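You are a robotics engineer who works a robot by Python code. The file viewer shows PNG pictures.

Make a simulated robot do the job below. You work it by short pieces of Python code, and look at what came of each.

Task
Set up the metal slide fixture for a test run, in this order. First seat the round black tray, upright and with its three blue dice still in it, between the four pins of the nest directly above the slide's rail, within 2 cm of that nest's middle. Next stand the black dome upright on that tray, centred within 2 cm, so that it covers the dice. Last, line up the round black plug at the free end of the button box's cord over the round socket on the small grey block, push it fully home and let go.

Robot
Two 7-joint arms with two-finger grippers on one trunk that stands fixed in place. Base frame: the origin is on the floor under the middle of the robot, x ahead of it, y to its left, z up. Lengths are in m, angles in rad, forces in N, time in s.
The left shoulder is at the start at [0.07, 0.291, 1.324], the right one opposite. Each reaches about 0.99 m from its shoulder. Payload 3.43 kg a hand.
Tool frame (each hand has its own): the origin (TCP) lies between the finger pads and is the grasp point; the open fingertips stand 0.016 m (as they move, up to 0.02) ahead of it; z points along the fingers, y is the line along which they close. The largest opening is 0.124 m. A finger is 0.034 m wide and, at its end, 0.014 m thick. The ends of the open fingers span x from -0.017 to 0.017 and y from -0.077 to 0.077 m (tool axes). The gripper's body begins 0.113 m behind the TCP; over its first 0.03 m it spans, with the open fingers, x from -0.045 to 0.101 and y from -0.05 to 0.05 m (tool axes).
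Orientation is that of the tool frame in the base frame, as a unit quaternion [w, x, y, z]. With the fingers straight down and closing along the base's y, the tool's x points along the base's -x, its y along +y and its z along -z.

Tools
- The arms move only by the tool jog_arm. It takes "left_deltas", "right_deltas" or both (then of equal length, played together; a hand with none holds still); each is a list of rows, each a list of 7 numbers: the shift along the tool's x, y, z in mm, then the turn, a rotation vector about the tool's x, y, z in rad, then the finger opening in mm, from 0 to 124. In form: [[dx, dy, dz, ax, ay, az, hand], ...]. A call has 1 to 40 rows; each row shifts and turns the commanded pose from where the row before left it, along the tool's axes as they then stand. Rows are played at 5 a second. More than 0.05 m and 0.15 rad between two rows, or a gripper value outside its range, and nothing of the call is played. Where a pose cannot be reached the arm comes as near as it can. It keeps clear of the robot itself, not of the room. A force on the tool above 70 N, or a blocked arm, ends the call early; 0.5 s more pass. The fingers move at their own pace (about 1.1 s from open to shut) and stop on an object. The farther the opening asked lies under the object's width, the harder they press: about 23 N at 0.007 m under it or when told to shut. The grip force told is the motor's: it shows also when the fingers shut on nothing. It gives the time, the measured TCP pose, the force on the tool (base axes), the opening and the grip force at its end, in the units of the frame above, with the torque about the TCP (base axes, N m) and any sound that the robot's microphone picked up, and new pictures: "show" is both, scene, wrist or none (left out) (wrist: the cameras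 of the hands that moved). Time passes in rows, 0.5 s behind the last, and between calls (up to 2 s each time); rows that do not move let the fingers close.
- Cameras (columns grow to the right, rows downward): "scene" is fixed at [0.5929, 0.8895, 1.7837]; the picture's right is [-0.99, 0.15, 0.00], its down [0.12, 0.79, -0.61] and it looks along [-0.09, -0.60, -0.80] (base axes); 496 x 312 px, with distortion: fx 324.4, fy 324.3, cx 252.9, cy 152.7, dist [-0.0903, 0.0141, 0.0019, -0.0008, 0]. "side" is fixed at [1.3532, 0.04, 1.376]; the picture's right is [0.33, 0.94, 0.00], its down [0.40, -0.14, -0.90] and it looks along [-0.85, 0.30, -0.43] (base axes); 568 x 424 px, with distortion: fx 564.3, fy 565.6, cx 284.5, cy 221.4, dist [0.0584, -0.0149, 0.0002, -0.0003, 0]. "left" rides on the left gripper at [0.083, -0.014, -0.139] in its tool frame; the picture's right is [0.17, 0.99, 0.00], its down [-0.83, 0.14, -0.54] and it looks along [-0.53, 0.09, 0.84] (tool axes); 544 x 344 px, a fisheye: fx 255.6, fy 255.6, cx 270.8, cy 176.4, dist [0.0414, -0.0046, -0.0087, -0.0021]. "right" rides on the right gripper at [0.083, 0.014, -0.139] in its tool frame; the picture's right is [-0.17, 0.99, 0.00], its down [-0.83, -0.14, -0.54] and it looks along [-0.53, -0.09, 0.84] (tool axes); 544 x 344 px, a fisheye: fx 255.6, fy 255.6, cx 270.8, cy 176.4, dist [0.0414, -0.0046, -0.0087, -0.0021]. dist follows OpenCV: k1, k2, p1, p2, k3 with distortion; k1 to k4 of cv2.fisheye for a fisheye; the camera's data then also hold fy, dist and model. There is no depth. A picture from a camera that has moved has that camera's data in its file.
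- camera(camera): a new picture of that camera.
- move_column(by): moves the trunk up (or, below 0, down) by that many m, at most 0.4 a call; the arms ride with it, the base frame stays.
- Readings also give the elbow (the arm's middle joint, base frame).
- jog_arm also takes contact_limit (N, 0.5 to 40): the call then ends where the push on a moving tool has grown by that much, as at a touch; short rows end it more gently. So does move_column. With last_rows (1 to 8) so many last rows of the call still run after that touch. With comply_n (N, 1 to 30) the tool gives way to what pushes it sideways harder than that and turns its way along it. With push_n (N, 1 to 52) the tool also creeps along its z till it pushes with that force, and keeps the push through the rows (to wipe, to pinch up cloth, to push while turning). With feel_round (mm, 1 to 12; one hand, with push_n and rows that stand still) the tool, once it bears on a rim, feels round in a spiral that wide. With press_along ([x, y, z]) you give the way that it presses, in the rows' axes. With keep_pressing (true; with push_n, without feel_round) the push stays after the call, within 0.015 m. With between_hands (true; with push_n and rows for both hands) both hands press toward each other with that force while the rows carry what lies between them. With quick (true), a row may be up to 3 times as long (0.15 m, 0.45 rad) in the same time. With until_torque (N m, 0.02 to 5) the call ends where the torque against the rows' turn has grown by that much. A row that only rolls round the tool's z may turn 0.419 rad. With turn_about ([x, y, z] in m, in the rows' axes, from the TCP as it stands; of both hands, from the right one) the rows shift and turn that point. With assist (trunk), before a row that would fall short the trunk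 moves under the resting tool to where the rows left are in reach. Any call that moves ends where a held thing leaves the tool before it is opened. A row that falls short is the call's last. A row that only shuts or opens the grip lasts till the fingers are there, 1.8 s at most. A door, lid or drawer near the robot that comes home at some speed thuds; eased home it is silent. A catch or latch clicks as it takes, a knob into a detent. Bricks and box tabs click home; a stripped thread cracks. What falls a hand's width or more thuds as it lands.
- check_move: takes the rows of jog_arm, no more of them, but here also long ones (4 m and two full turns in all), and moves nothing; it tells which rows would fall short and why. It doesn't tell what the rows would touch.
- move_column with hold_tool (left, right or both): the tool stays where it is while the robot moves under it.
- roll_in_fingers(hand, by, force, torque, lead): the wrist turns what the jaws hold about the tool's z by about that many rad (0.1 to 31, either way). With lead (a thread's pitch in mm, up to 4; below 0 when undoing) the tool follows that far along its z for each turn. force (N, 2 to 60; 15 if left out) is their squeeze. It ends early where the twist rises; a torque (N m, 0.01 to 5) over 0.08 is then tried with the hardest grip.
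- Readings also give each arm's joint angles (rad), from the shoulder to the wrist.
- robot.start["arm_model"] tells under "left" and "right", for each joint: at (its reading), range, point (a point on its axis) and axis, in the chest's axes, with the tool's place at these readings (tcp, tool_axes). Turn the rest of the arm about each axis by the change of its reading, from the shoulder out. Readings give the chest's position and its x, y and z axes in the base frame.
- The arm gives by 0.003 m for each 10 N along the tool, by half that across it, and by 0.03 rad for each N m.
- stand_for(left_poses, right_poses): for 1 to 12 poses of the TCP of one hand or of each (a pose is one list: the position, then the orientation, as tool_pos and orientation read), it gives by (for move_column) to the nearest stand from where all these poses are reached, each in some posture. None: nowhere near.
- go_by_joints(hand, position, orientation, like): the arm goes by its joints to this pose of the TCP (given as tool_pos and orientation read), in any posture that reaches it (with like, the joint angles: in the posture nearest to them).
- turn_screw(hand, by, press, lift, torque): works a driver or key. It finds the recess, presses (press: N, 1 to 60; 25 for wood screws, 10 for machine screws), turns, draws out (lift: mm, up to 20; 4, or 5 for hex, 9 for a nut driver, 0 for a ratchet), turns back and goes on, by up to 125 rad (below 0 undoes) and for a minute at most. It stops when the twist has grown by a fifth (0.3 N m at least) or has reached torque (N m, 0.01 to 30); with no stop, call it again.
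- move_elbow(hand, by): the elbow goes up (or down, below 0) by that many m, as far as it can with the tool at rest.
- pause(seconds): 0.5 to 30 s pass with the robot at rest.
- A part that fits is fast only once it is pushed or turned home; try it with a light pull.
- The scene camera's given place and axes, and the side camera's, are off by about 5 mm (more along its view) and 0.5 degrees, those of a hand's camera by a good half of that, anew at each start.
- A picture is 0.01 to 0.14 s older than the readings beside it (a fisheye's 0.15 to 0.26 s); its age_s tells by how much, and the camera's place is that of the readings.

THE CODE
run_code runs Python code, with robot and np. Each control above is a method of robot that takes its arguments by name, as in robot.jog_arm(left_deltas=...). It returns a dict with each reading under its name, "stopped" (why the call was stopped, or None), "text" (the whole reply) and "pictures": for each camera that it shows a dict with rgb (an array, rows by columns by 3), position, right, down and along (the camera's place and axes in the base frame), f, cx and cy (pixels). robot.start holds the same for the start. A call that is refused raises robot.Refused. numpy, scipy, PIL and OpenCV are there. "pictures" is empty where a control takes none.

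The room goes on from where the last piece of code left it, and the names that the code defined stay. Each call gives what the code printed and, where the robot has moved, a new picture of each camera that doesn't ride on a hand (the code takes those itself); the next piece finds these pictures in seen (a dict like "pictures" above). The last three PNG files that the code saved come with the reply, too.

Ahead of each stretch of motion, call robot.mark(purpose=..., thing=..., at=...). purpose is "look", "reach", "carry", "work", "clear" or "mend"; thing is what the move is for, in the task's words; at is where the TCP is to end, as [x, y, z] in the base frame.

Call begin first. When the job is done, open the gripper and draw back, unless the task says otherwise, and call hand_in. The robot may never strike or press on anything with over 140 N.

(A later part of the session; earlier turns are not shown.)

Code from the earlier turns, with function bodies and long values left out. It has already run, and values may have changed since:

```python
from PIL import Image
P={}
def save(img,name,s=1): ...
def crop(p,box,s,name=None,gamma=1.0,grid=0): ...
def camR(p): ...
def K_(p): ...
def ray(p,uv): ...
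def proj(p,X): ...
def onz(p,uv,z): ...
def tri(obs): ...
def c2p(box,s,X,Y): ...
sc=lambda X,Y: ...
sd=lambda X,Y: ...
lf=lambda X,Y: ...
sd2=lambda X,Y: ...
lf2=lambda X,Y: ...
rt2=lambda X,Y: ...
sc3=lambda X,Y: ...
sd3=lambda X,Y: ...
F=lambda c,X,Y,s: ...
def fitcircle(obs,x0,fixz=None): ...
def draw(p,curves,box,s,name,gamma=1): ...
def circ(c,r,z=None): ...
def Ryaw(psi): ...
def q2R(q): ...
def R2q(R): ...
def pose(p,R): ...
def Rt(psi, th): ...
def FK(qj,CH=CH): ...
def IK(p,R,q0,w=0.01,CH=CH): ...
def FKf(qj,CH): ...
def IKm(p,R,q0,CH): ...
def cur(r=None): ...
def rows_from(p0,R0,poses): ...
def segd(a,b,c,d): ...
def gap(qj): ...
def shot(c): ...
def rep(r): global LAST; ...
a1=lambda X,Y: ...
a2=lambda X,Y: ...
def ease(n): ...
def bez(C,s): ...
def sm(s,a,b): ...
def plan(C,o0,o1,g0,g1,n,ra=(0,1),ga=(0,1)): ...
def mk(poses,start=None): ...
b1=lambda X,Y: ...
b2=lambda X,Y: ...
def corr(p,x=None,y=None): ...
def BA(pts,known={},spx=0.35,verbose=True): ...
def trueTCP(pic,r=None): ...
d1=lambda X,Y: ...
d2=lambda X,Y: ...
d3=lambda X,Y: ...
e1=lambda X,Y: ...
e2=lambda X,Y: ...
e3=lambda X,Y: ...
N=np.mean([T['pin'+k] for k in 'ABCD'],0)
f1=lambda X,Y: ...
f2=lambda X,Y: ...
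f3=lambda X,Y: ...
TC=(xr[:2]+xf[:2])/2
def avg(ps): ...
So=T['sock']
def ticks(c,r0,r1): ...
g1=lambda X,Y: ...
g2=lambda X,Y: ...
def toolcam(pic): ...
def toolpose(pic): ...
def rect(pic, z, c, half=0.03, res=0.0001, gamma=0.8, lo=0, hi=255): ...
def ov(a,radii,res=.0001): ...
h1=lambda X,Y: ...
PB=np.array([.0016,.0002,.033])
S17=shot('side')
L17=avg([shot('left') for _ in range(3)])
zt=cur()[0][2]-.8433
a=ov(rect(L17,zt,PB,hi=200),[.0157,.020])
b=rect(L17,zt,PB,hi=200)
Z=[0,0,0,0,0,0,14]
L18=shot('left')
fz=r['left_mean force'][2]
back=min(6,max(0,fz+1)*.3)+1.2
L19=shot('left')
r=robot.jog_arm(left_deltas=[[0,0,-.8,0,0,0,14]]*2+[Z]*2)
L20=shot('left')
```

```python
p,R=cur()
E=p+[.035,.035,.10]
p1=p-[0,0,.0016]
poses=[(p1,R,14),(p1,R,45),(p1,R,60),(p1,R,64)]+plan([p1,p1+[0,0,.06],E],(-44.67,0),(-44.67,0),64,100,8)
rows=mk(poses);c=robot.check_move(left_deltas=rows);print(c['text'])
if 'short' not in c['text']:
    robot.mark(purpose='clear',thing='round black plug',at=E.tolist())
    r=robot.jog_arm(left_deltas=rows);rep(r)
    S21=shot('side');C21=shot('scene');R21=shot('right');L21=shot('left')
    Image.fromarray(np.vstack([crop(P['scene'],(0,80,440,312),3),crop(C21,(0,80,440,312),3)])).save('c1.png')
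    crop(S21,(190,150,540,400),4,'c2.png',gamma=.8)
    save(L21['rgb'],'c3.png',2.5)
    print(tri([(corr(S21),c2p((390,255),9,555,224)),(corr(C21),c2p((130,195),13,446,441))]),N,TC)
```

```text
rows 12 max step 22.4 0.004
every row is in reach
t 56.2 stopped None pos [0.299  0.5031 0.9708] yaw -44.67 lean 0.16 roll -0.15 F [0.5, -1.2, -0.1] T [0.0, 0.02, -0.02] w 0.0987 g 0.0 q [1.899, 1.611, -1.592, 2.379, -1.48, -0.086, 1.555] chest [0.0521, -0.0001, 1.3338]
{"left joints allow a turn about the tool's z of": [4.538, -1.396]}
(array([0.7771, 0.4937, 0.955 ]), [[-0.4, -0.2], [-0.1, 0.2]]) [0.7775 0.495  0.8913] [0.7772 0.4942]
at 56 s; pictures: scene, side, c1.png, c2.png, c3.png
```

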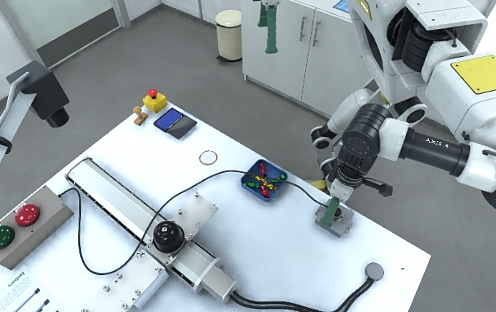

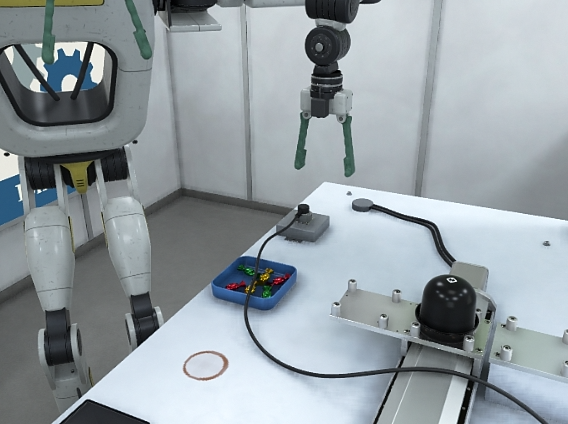

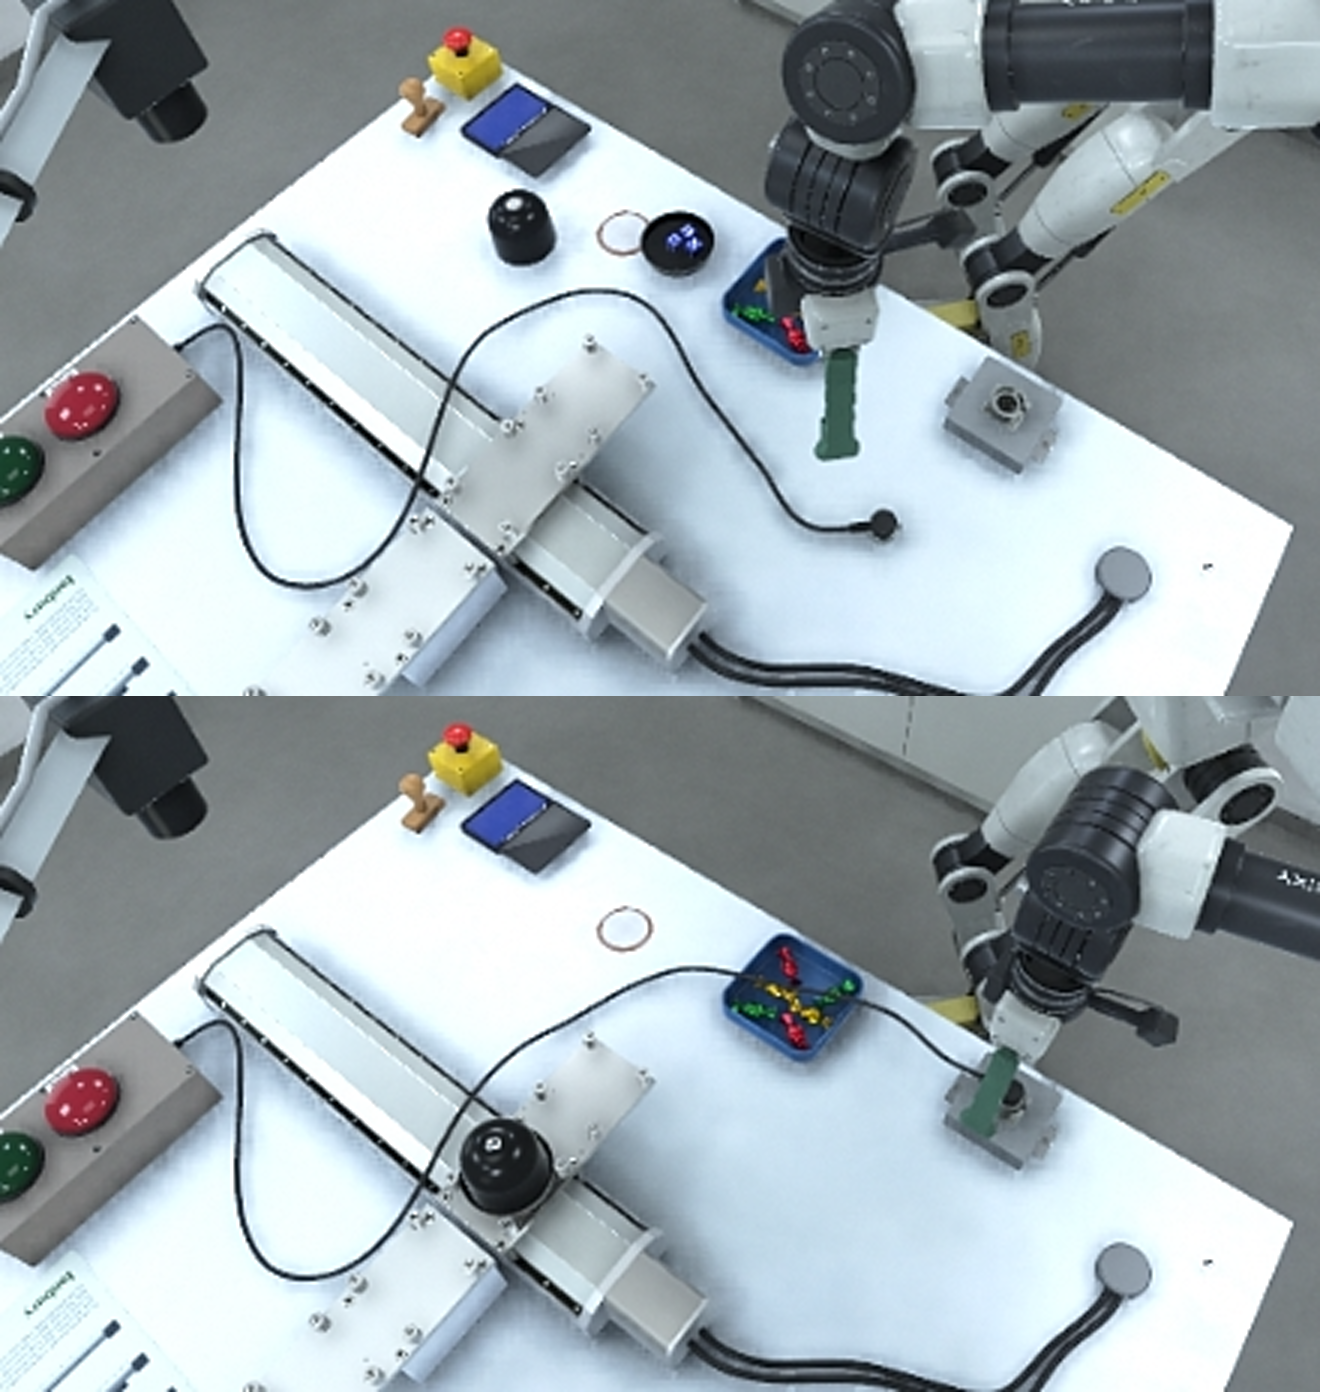

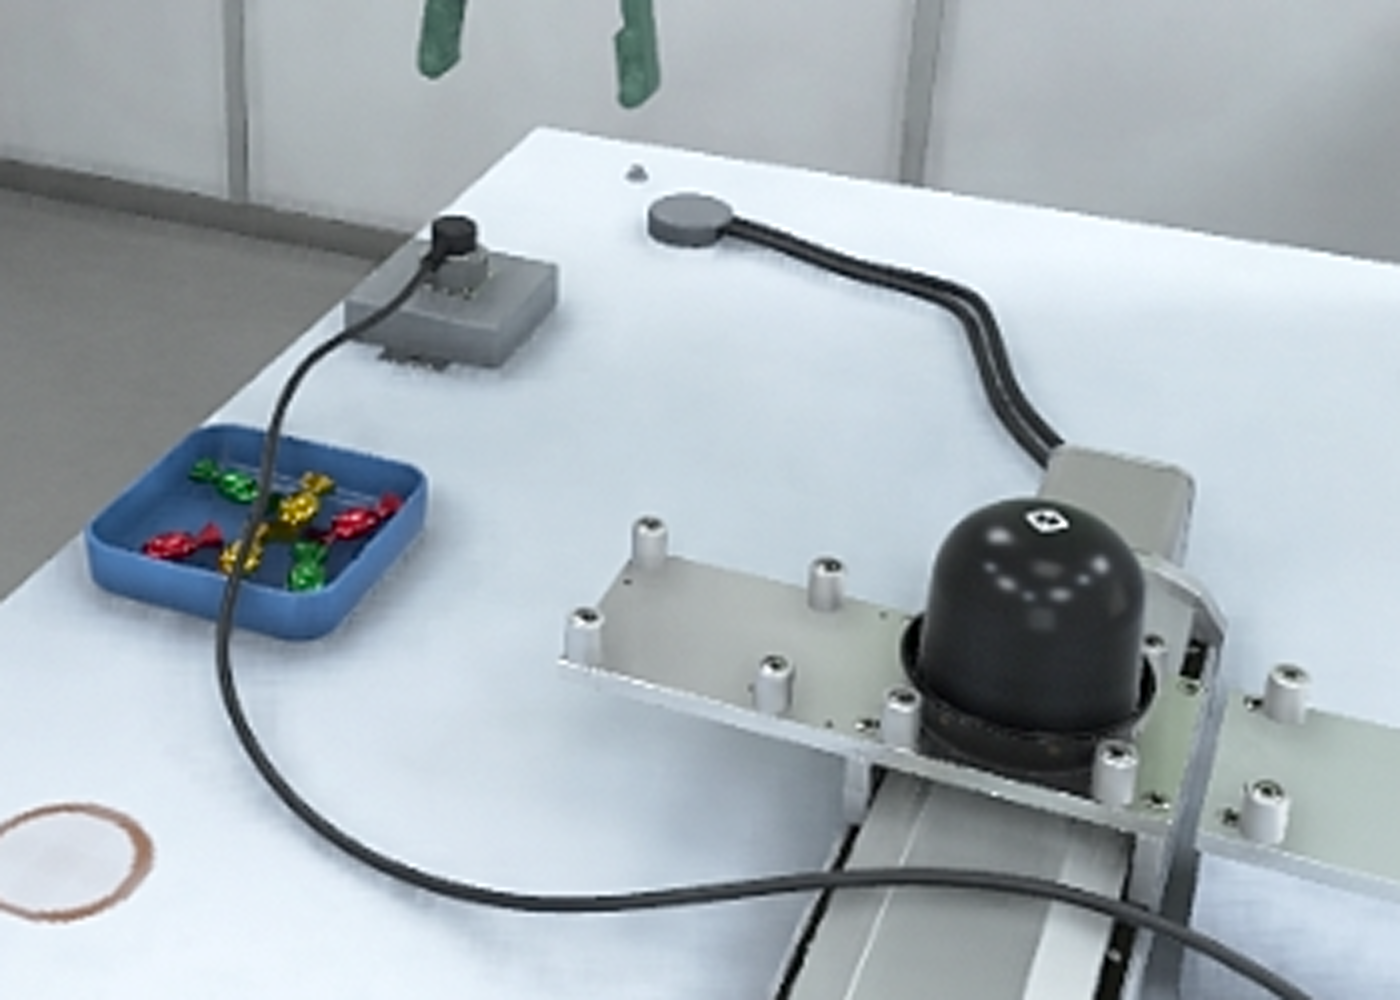

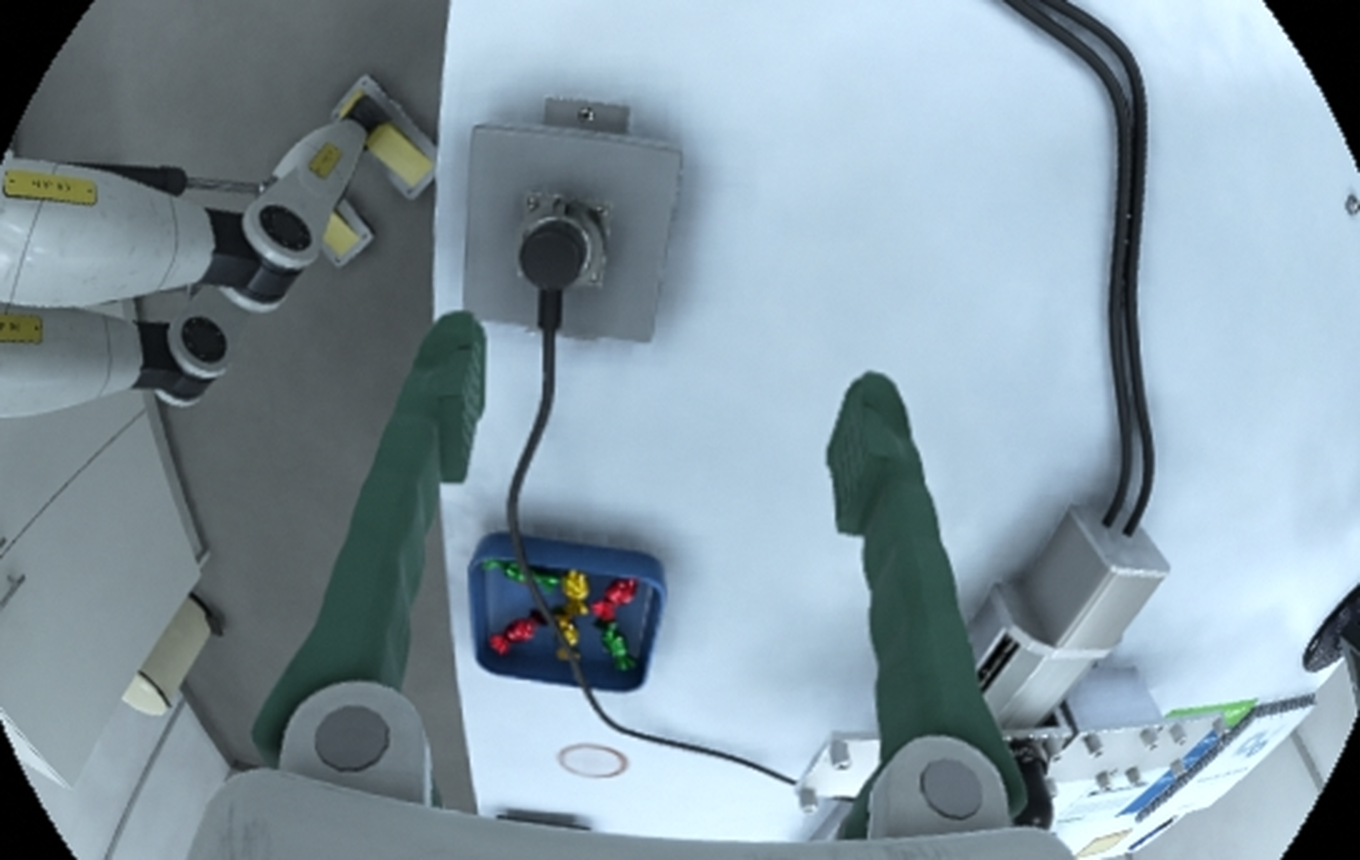

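Request:
hand_in()

```text
Handed in.
```

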